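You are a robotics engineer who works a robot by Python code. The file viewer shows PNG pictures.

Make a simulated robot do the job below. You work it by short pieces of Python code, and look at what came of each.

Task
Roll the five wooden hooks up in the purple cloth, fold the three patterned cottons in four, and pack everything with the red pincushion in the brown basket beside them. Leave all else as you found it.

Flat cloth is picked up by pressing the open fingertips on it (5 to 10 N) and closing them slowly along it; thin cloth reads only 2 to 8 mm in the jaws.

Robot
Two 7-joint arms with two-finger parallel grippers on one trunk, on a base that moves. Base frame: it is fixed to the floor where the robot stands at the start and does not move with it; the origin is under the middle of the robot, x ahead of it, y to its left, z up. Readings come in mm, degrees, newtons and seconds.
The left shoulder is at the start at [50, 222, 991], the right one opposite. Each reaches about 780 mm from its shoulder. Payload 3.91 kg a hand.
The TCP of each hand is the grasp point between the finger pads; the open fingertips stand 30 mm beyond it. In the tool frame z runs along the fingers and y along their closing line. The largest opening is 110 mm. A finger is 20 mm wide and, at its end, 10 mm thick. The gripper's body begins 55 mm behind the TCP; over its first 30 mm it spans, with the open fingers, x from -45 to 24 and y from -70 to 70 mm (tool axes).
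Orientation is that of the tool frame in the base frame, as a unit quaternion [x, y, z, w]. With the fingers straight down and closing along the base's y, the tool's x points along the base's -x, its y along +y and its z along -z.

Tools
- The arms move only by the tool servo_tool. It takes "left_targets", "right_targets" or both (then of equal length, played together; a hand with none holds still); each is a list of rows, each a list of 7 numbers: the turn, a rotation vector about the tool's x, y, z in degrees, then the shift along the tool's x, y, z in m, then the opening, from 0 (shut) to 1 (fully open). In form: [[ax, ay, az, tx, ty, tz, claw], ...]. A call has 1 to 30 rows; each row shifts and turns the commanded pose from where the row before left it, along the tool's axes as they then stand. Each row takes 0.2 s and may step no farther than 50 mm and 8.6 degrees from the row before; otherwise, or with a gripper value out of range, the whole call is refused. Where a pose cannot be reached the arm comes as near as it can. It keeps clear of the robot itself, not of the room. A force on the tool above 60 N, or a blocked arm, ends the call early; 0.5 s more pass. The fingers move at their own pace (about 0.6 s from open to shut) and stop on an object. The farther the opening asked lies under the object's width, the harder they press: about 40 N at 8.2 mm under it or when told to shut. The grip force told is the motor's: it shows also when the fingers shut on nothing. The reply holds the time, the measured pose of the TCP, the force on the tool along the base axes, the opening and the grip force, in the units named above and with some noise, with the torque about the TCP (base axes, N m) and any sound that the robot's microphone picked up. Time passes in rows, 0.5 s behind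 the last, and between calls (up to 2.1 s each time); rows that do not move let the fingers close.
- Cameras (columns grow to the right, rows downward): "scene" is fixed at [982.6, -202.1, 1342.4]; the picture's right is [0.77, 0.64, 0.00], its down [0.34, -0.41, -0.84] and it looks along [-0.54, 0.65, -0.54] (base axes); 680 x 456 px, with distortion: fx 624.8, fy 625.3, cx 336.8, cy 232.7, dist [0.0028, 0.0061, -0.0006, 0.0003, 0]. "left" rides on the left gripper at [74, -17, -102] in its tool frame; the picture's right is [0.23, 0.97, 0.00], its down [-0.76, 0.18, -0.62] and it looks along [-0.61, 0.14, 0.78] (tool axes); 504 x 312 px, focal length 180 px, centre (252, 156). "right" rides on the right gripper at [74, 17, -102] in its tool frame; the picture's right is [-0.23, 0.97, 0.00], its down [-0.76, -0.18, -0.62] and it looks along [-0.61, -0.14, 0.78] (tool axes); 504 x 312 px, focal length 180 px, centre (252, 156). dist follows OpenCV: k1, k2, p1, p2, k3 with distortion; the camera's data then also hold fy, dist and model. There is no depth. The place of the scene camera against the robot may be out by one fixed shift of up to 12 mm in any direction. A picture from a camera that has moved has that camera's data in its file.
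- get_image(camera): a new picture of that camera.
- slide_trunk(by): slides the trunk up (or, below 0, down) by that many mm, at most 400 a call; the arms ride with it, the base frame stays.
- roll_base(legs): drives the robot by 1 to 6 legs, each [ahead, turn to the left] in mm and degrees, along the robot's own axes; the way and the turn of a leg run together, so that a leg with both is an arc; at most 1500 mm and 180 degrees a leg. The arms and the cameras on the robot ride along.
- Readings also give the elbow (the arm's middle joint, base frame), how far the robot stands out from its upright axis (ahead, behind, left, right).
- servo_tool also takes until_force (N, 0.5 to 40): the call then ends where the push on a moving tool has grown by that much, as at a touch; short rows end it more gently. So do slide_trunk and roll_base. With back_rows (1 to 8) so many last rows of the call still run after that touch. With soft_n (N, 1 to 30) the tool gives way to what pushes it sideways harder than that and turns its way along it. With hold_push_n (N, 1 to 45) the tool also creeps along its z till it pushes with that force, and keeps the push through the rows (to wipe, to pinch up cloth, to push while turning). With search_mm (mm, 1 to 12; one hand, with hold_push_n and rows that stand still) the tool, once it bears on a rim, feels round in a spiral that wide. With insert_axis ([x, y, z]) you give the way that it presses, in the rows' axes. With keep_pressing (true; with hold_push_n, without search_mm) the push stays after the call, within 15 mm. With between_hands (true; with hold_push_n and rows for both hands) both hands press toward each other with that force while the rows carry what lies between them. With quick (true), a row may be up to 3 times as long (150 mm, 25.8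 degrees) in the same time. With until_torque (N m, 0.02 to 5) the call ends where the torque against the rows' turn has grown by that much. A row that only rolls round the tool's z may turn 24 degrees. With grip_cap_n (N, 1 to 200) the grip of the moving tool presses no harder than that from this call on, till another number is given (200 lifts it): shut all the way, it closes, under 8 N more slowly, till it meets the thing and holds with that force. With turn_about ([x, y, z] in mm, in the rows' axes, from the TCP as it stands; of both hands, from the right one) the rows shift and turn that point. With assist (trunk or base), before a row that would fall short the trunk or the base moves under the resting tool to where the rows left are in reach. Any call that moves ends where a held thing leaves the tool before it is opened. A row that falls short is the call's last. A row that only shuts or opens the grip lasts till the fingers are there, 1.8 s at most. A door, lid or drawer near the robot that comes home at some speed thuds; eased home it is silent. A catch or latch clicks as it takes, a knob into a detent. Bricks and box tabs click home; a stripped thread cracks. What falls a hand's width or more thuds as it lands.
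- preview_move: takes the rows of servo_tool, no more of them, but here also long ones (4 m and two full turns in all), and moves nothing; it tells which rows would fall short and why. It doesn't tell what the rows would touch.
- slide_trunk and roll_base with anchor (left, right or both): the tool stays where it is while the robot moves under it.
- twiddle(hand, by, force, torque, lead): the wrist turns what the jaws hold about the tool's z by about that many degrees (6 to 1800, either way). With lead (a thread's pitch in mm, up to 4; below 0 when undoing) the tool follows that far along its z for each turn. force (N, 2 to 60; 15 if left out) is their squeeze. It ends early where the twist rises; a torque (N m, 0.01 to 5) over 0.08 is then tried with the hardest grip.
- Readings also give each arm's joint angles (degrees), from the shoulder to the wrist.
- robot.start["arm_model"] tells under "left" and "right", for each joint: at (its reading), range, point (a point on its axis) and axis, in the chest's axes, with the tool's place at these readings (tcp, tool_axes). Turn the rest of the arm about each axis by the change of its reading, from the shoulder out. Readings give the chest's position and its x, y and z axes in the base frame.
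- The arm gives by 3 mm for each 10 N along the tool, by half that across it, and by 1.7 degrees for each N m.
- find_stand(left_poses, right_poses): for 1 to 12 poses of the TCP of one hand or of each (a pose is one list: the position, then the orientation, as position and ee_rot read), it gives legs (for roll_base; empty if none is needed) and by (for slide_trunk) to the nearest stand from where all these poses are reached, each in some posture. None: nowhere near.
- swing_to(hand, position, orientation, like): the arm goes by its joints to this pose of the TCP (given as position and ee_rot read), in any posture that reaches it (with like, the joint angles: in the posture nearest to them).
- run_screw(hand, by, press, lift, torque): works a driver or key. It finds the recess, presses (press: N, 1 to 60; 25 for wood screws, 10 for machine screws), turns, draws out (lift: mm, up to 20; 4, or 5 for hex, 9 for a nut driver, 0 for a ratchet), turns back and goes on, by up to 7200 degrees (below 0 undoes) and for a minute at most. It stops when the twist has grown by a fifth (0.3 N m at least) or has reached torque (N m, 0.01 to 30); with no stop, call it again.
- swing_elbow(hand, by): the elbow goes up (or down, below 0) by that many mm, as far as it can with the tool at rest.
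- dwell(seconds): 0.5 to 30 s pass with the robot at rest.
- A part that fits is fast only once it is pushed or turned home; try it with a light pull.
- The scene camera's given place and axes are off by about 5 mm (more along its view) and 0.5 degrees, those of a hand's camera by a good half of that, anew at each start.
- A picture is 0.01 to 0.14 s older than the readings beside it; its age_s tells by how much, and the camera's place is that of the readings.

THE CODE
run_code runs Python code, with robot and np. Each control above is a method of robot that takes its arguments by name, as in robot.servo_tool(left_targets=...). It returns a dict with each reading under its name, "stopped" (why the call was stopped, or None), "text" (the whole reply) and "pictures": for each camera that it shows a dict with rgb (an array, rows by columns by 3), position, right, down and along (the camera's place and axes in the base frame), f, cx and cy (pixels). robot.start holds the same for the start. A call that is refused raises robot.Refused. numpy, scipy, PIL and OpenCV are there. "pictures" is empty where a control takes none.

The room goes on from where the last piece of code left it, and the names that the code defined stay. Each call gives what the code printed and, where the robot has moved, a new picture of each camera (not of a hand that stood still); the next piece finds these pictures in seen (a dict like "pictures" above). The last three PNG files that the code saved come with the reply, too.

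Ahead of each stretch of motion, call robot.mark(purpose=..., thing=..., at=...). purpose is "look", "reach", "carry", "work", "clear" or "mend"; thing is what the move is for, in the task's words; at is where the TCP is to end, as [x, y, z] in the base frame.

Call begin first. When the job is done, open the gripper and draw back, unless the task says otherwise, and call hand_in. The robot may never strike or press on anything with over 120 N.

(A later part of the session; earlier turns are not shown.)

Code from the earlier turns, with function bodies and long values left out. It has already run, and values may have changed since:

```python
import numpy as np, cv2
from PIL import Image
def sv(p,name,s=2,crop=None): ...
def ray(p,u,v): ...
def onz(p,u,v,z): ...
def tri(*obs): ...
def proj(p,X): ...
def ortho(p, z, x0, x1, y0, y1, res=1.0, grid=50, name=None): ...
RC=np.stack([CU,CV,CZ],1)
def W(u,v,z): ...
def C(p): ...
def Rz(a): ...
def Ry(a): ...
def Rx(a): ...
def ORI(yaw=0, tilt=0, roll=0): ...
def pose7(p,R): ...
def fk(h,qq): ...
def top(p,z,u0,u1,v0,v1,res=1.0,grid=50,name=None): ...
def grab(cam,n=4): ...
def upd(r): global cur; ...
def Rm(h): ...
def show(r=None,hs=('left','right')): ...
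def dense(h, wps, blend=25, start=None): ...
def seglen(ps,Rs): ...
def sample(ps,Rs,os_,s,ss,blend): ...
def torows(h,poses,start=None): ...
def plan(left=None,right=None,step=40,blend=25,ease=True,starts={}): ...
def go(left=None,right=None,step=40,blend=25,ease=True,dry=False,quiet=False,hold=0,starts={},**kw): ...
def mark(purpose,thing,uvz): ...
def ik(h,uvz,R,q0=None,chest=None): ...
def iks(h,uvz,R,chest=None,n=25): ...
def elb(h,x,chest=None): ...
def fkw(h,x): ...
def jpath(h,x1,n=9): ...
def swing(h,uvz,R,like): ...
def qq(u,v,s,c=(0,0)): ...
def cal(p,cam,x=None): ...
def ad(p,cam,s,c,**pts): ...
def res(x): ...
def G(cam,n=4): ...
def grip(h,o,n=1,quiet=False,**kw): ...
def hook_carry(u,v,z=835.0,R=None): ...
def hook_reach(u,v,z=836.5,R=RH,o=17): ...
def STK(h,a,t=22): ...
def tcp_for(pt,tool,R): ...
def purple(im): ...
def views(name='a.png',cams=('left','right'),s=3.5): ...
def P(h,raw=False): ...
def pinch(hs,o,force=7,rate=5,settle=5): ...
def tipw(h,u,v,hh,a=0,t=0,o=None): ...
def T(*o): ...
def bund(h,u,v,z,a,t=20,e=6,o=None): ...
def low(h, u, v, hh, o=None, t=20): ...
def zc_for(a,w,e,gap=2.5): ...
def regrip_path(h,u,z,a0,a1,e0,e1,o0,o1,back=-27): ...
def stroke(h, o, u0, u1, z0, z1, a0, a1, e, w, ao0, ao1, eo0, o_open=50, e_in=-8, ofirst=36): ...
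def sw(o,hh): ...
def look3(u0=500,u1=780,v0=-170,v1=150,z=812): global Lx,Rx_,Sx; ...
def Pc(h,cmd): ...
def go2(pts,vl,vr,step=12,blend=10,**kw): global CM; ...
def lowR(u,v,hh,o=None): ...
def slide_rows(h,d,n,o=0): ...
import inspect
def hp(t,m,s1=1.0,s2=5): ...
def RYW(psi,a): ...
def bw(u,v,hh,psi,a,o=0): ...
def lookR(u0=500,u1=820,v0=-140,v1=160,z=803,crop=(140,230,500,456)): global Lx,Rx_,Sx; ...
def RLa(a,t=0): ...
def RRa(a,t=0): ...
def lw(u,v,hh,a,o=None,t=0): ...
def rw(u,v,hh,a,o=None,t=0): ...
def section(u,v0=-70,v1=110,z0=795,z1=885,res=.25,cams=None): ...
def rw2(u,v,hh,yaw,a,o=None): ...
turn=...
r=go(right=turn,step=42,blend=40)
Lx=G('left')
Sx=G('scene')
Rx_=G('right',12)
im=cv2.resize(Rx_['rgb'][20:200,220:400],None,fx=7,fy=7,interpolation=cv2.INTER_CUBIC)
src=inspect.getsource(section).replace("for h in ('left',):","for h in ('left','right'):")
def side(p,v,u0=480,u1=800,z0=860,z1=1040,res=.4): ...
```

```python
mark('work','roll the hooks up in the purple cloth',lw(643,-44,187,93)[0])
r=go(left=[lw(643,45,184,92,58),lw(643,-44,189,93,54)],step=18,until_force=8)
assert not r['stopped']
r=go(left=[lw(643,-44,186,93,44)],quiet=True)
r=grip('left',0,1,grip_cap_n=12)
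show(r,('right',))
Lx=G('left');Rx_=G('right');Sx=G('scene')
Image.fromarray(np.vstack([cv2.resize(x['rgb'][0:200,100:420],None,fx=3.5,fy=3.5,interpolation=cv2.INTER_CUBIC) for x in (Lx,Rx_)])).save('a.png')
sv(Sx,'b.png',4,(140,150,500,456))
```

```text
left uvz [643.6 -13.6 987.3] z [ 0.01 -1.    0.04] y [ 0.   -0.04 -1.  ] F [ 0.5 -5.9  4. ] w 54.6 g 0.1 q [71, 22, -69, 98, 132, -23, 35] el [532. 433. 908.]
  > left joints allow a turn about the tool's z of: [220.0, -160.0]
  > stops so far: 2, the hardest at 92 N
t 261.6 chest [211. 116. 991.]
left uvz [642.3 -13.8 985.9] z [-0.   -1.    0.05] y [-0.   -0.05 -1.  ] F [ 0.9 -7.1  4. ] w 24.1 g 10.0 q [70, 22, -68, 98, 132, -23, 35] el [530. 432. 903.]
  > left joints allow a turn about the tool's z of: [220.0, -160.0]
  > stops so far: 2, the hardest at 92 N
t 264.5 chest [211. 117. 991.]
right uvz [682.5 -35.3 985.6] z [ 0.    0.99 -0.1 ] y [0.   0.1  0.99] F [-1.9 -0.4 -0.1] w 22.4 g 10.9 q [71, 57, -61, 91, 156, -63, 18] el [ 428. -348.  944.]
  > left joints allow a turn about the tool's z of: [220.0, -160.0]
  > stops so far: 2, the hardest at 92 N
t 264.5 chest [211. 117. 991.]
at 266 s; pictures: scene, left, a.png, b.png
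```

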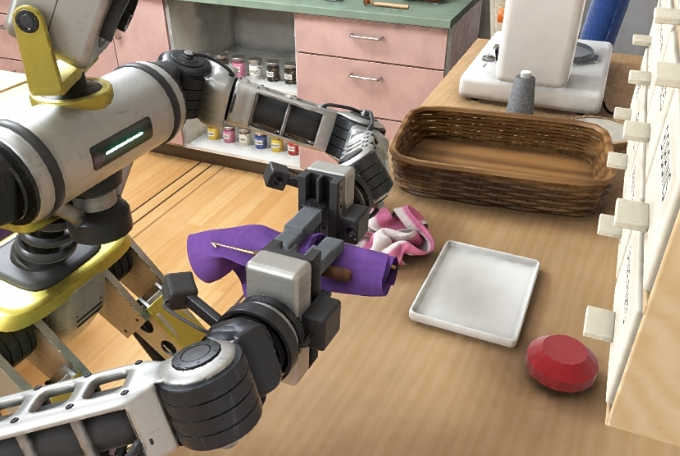

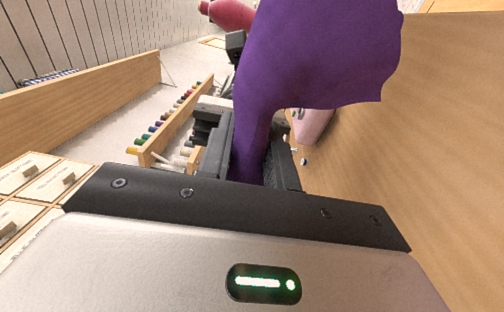

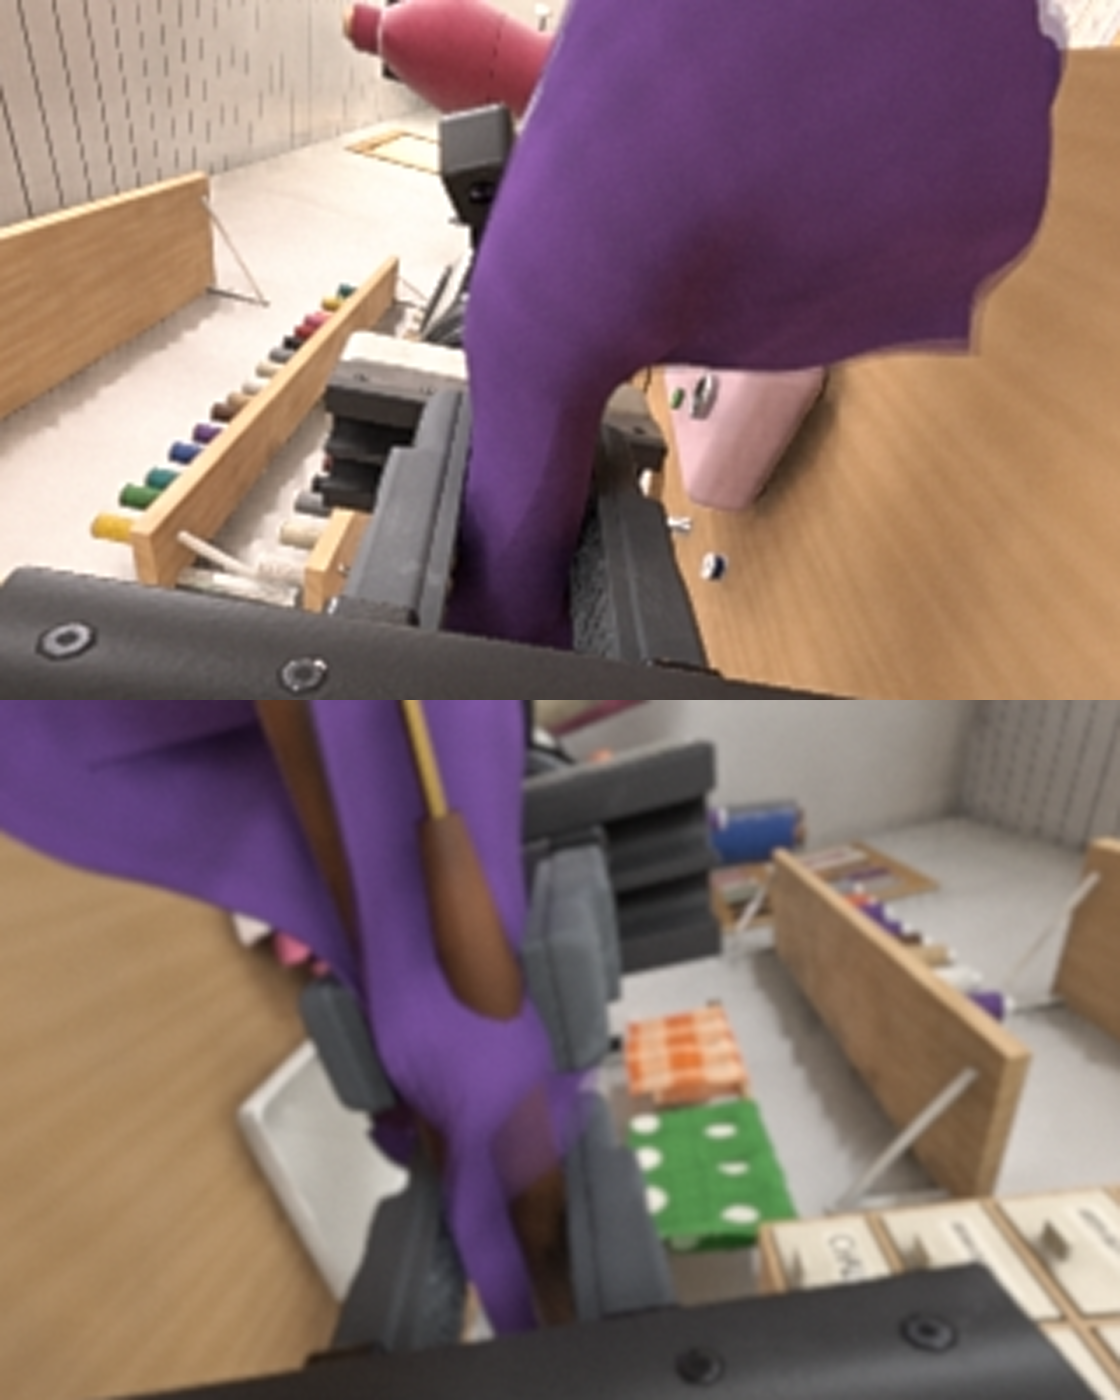

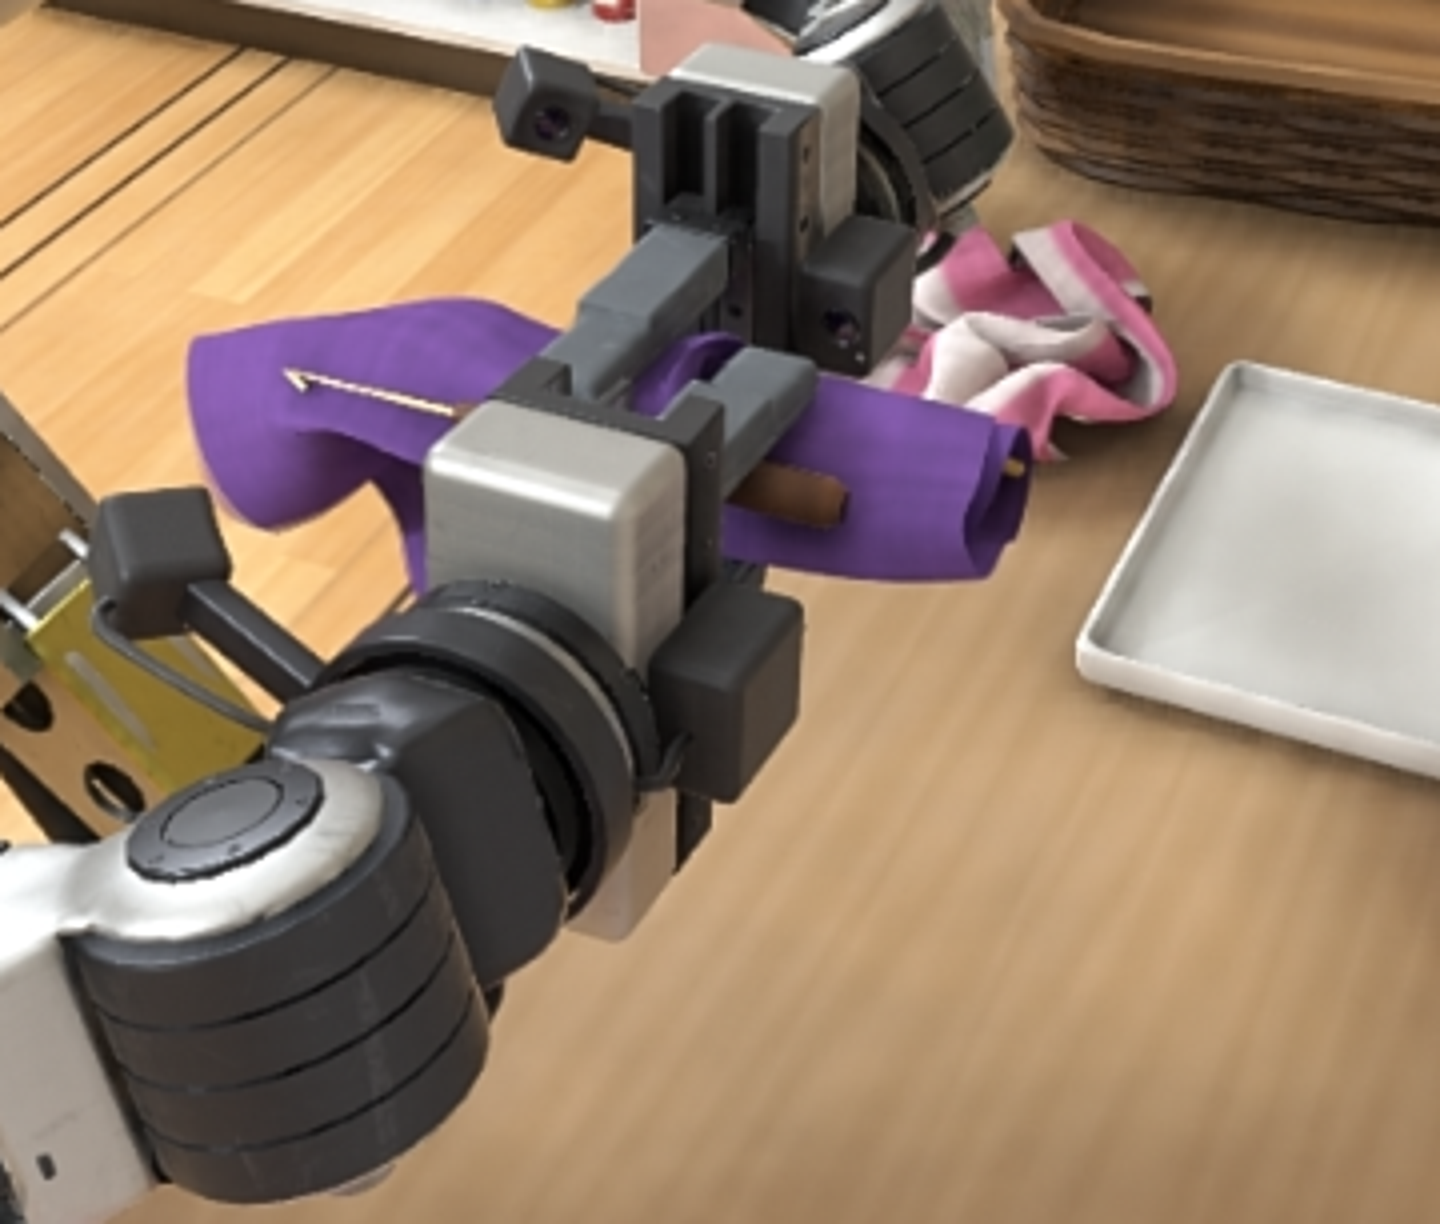

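```python
Lx=G('left',1);Rx_=G('right',1);Sx=G('scene',1)
sv(Rx_,'a.png',4,(110,0,360,200));sv(Sx,'b.png',6,(170,200,410,330));sv(Lx,'c.png',4,(180,0,430,200))
```

```text
at 268 s; pictures: a.png, b.png, c.png
```

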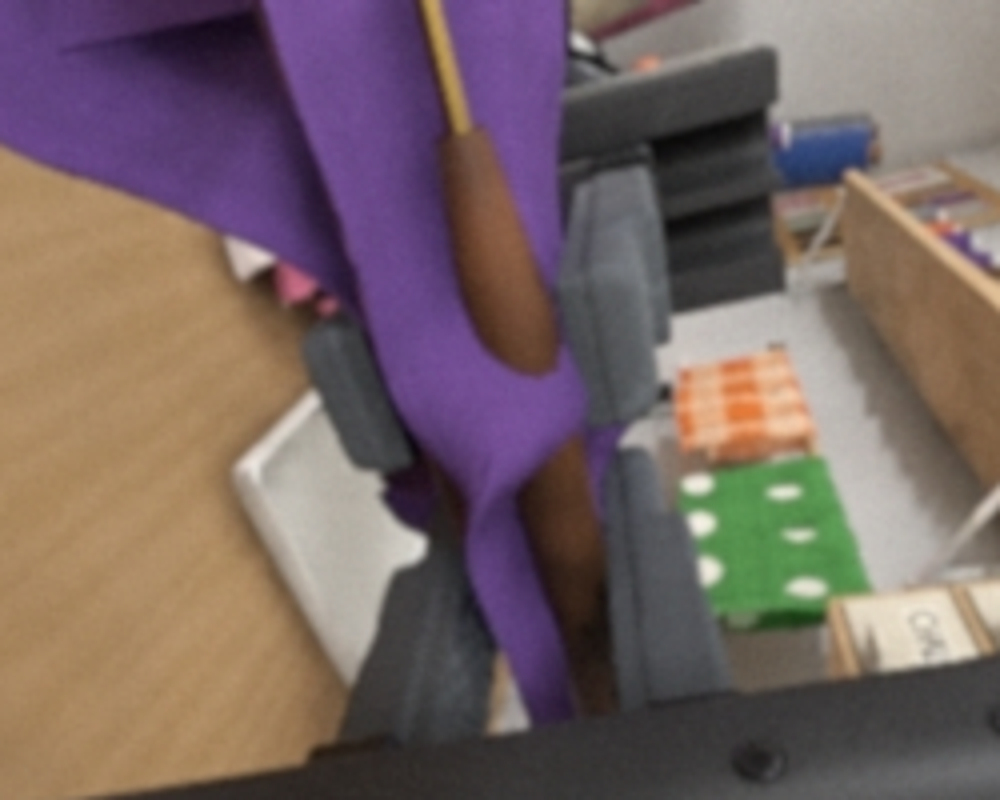

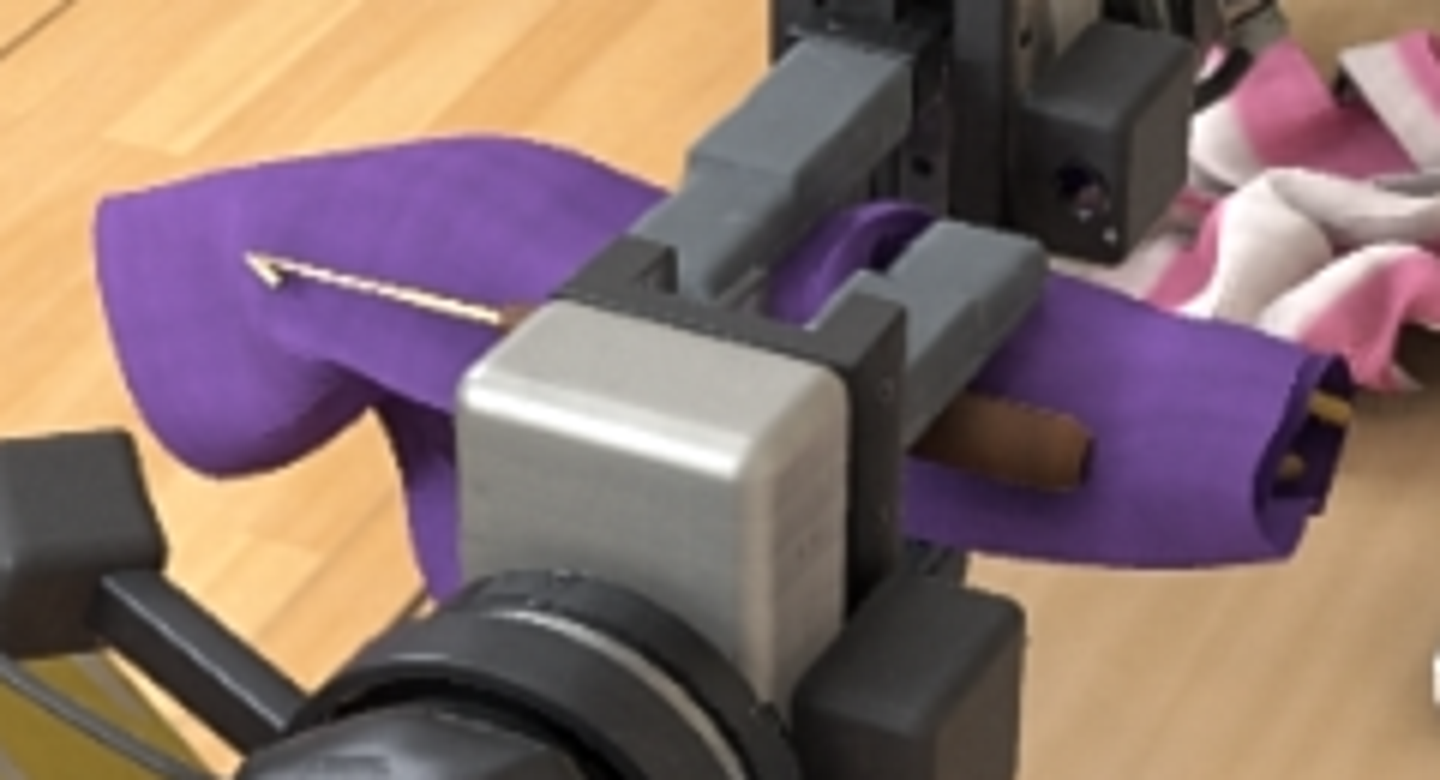

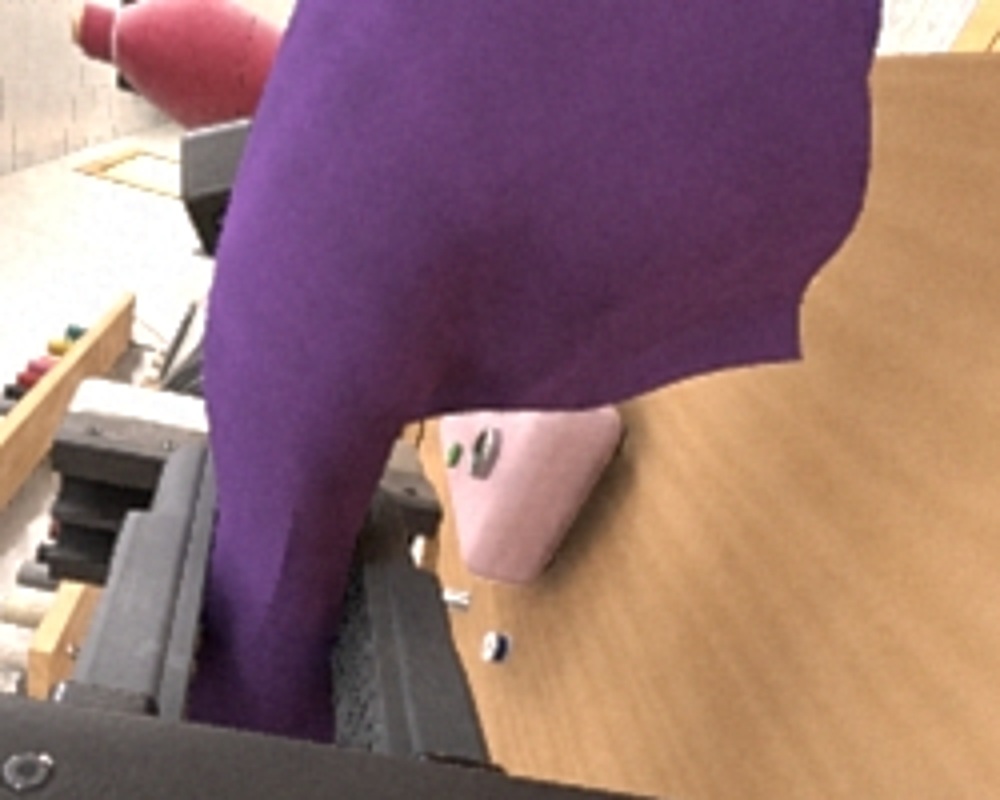

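```python
mark('mend','the purple roll',C(P('left')))
r=grip('left',48,3,grip_cap_n=200);show(r,('right',))
Lx=G('left',1);Rx_=G('right',1);Sx=G('scene',1)
sv(Rx_,'a.png',4,(110,0,360,200));sv(Sx,'b.png',6,(170,200,410,330));sv(Lx,'c.png',4,(180,0,430,200))
```

```text
left uvz [642.5 -13.7 985.8] z [ 0.   -1.    0.05] y [-0.   -0.05 -1.  ] F [ 0.8 -6.1  4. ] w 48.2 g 0.1 q [70, 22, -68, 98, 132, -23, 35] el [530. 432. 903.]
  > left joints allow a turn about the tool's z of: [220.0, -160.0]
  > stops so far: 2, the hardest at 92 N
t 268.9 chest [211. 117. 991.]
right uvz [682.4 -35.3 985.5] z [ 0.    0.99 -0.1 ] y [0.   0.1  0.99] F [-2.  -0.8  0.2] w 22.4 g 11.3 q [71, 57, -61, 91, 156, -63, 18] el [ 428. -348.  944.]
  > left joints allow a turn about the tool's z of: [220.0, -160.0]
  > stops so far: 2, the hardest at 92 N
t 268.9 chest [211. 117. 991.]
at 269 s; pictures: scene, left, a.png, b.png, c.png
```

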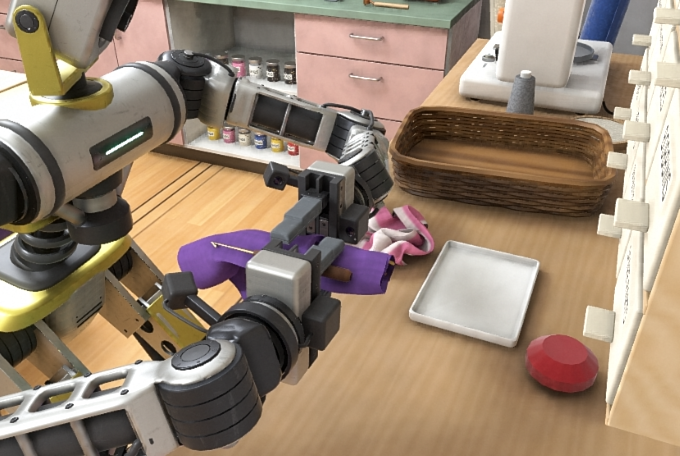

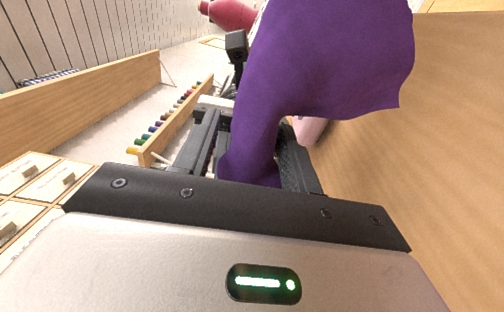

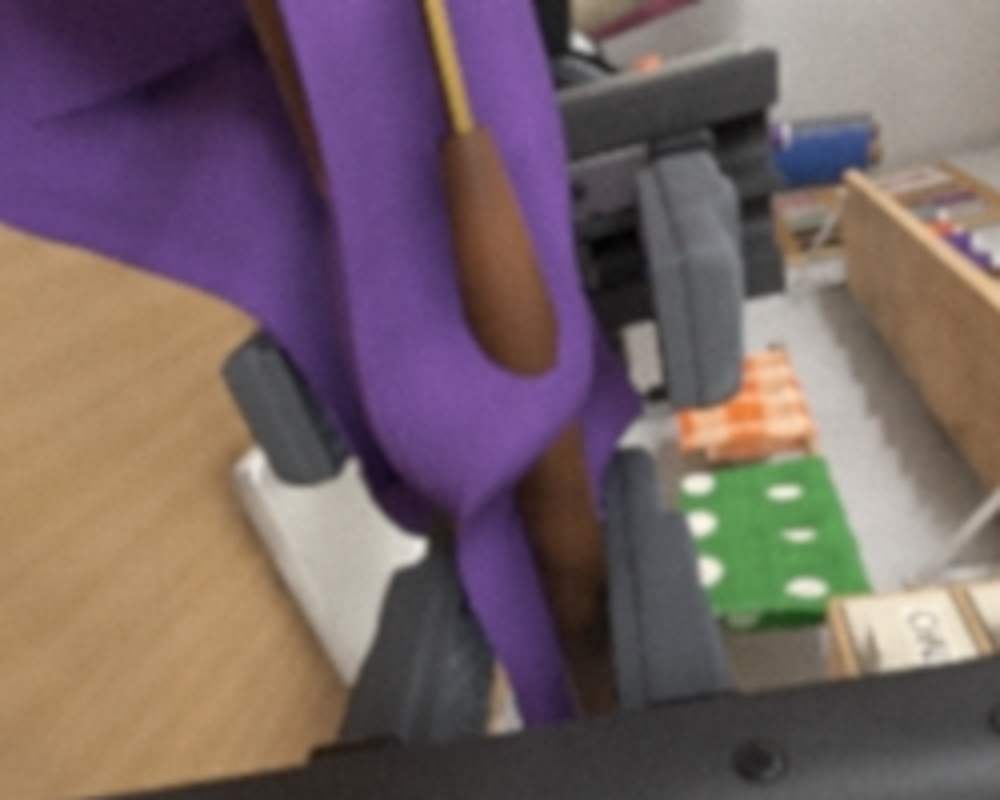

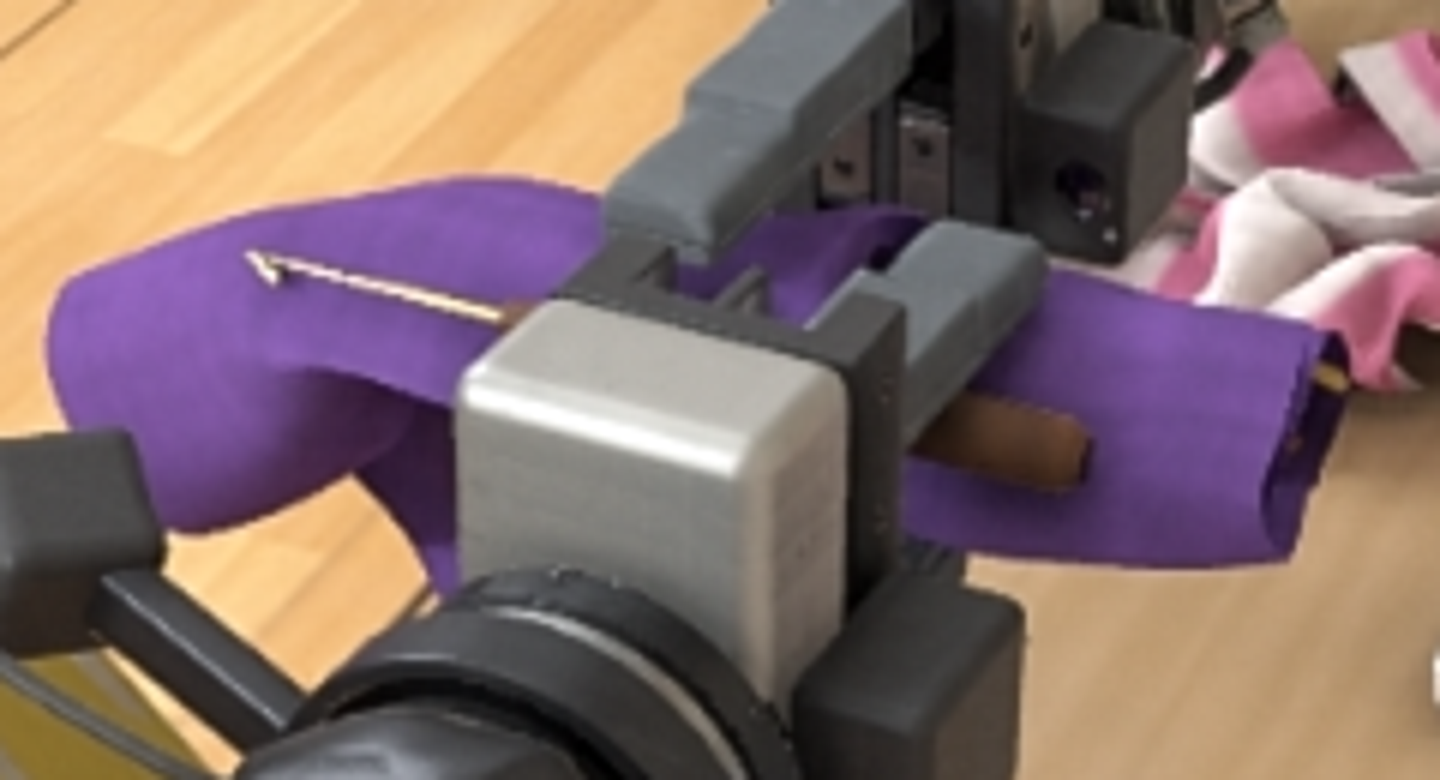

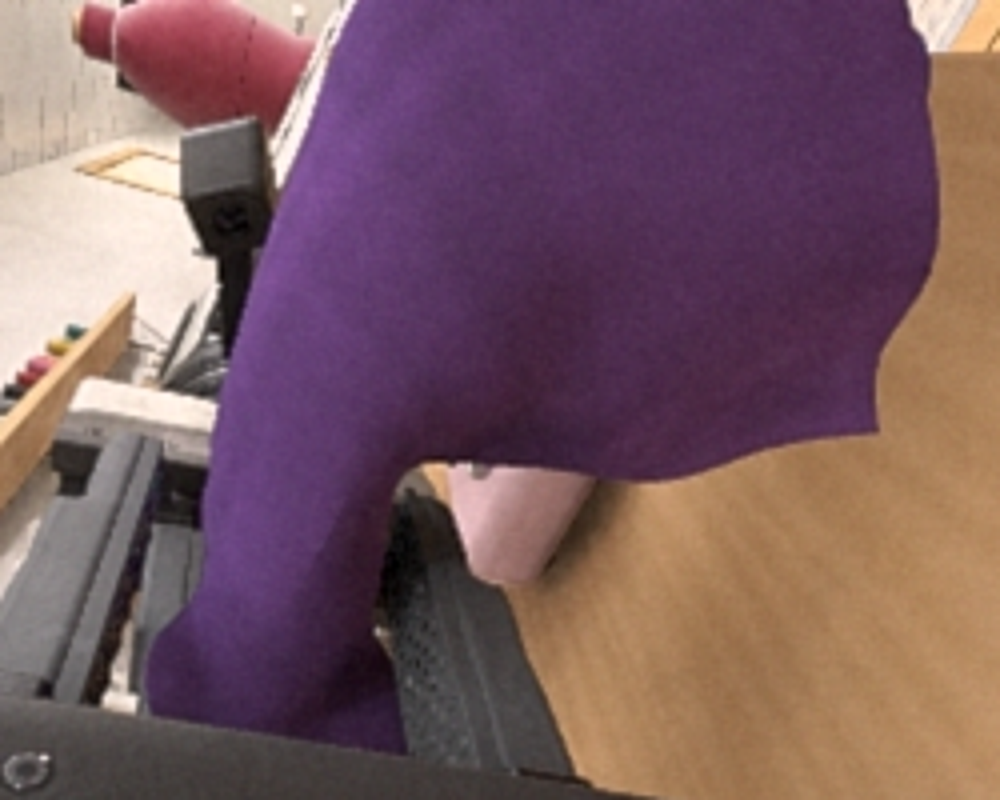

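```python
mark('mend','the purple roll',(690,62,835))
r=go(left=[lw(643,30,183,92,52),lw(640,130,180,80,60)],step=30)
assert not r['stopped']
down=[rw2(665,10,172,15,55,0),rw2(635,40,150,55,22,0),rw2(612,60,118,90,0,0),rw2(650,62,72,90,0,0),rw2(686,62,22,90,0,0),rw2(692,62,7,90,0,0)]
Lw=[((635,215,985),RC@Rx(-55)@RC.T@ORI(-25,0),60),((630,240,965),RC@Rx(-35)@RC.T@ORI(-60,0),60),((620,235,945),STK('left',0,25),60)]
Lw+= [Lw[-1]]*3
r=go(left=Lw,right=down,step=36,blend=20)
lookR(z=815)
```

```text
left uvz [640.3 159.5 985.5] z [ 0.   -0.99 -0.17] y [ 0.    0.17 -0.99] F [ 0.4 -5.6  1.8] w 59.4 g 0.1 q [72, 50, -62, 107, 140, -45, 35] el [458. 556. 937.]
  > left joints allow a turn about the tool's z of: [230.0, -150.0]
  > stops so far: 2, the hardest at 92 N
t 271.1 chest [211. 117. 992.]
left uvz [620.7 234.7 945.8] z [-0.   -0.42 -0.91] y [ 1.  0. -0.] F [-0.2 -2.9  0.2] w 59.4 g 0.0 q [90, 46, -66, 107, 109, -91, -25] el [ 482.  539. 1001.]
right uvz [691.   61.9 838.2] z [-0. -0. -1.] y [-1. -0.  0.] F [-1.3 -0.8  0.7] w 22.4 g 10.5 q [95, 20, -90, 83, 94, -92, -26] el [ 546. -187. 1016.]
  > left joints allow a turn about the tool's z of: [150.0, -200.0]
  > right joints allow a turn about the tool's z of: [200.0, -140.0]
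  > stops so far: 2, the hardest at 92 N
t 276.6 chest [211. 117. 992.]
at 277 s; pictures: scene, right, left, a.png, b.png, c.png
```

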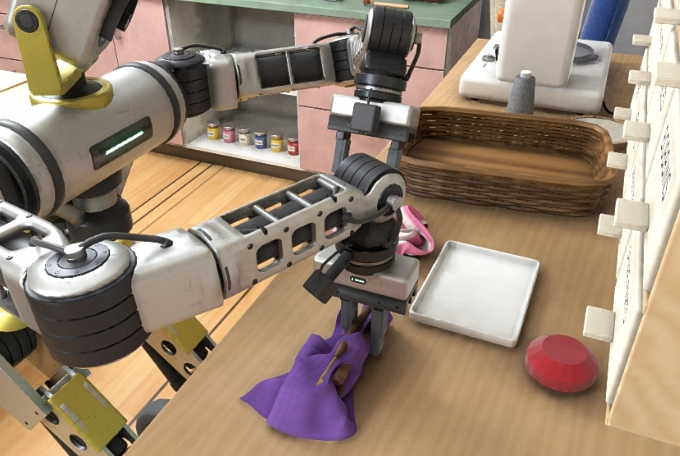

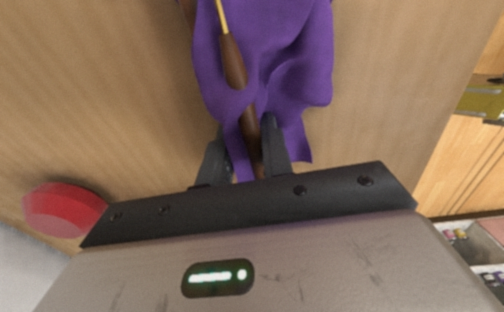

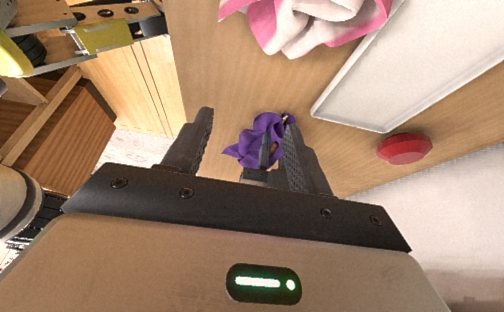

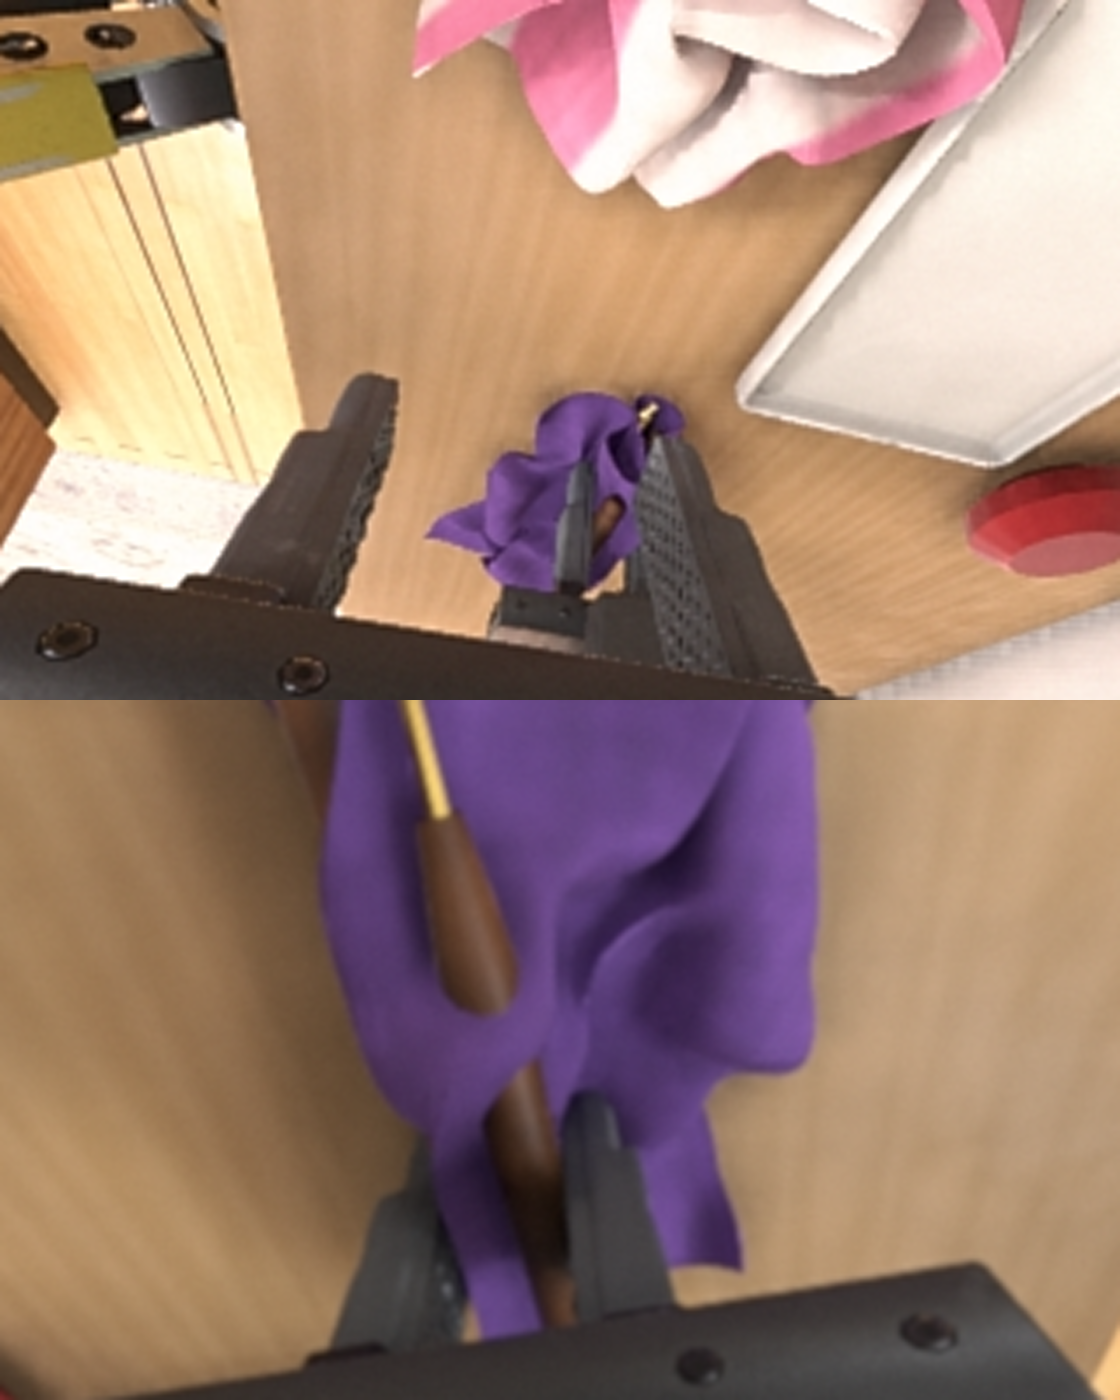

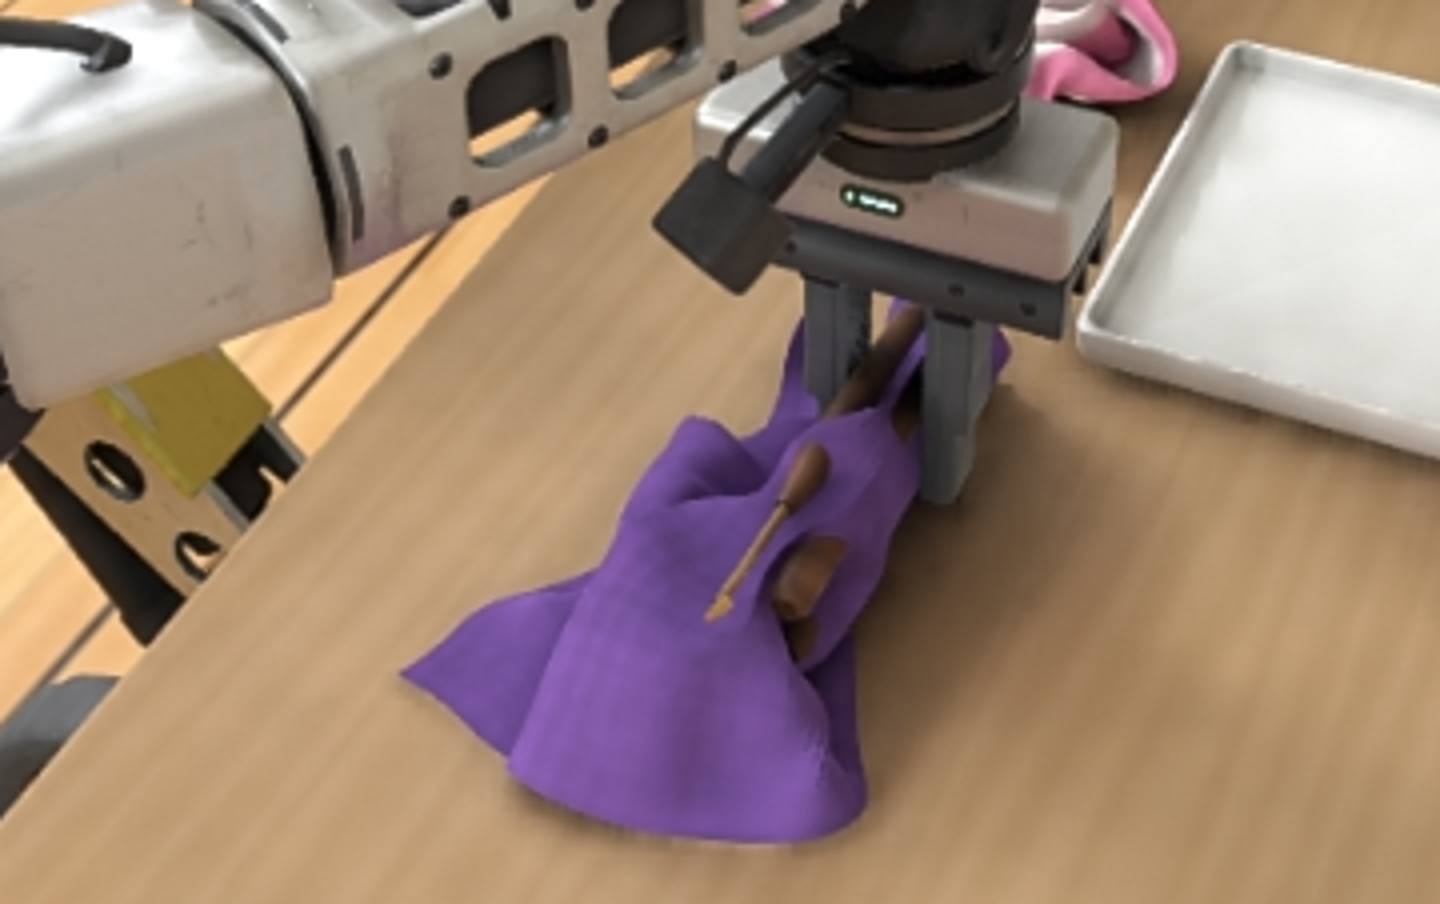

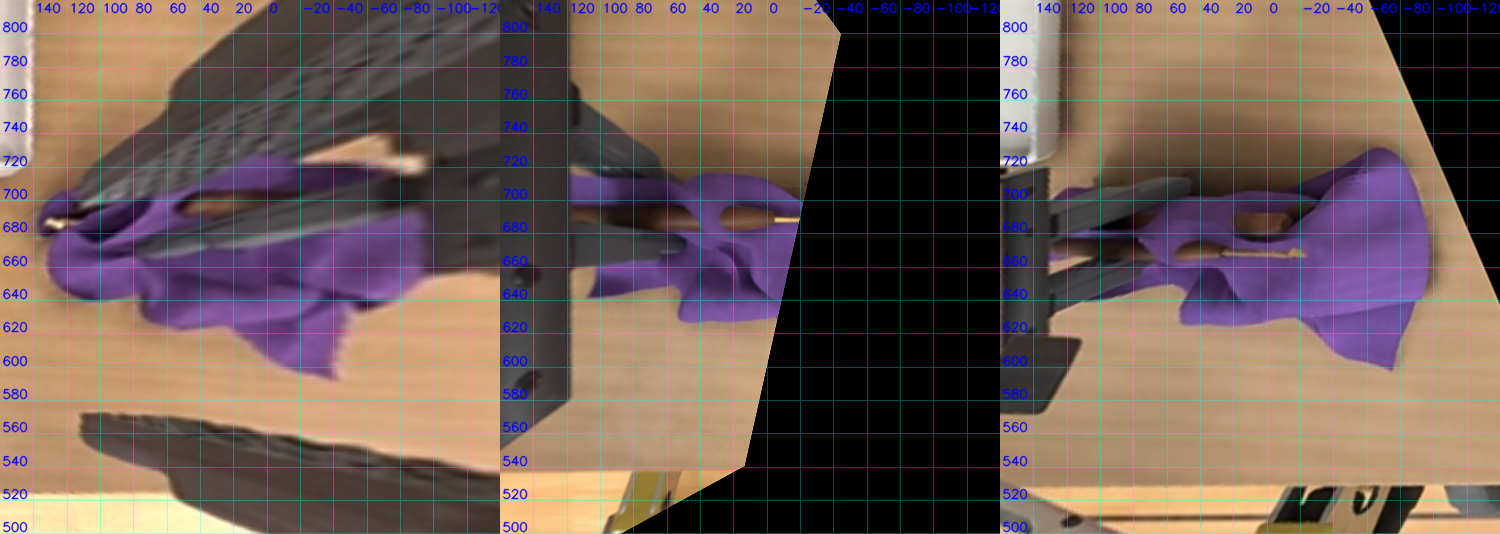

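```python
r=grip('right',46,4,grip_cap_n=200,quiet=True);print(r['right_grip_width'])
r=go(right=[rw2(692,62,48,90,0,50),tipw('right',692,-10,70,0,12,50)],step=30)
lookR(u0=560,u1=800,v0=-130,v1=170,z=818)
```

```text
45.4
right uvz [691.6 -15.5 900.8] z [ 0.    0.21 -0.98] y [-1.   -0.   -0.01] F [-1.4  0.2 -0.4] w 49.6 g 0.0 q [97, 37, -82, 90, 102, -92, -36] el [ 508. -269. 1023.]
  > right joints allow a turn about the tool's z of: [210.0, -130.0]
  > stops so far: 2, the hardest at 92 N
t 279.4 chest [211. 117. 992.]
at 279 s; pictures: scene, right, a.png, b.png, c.png
```

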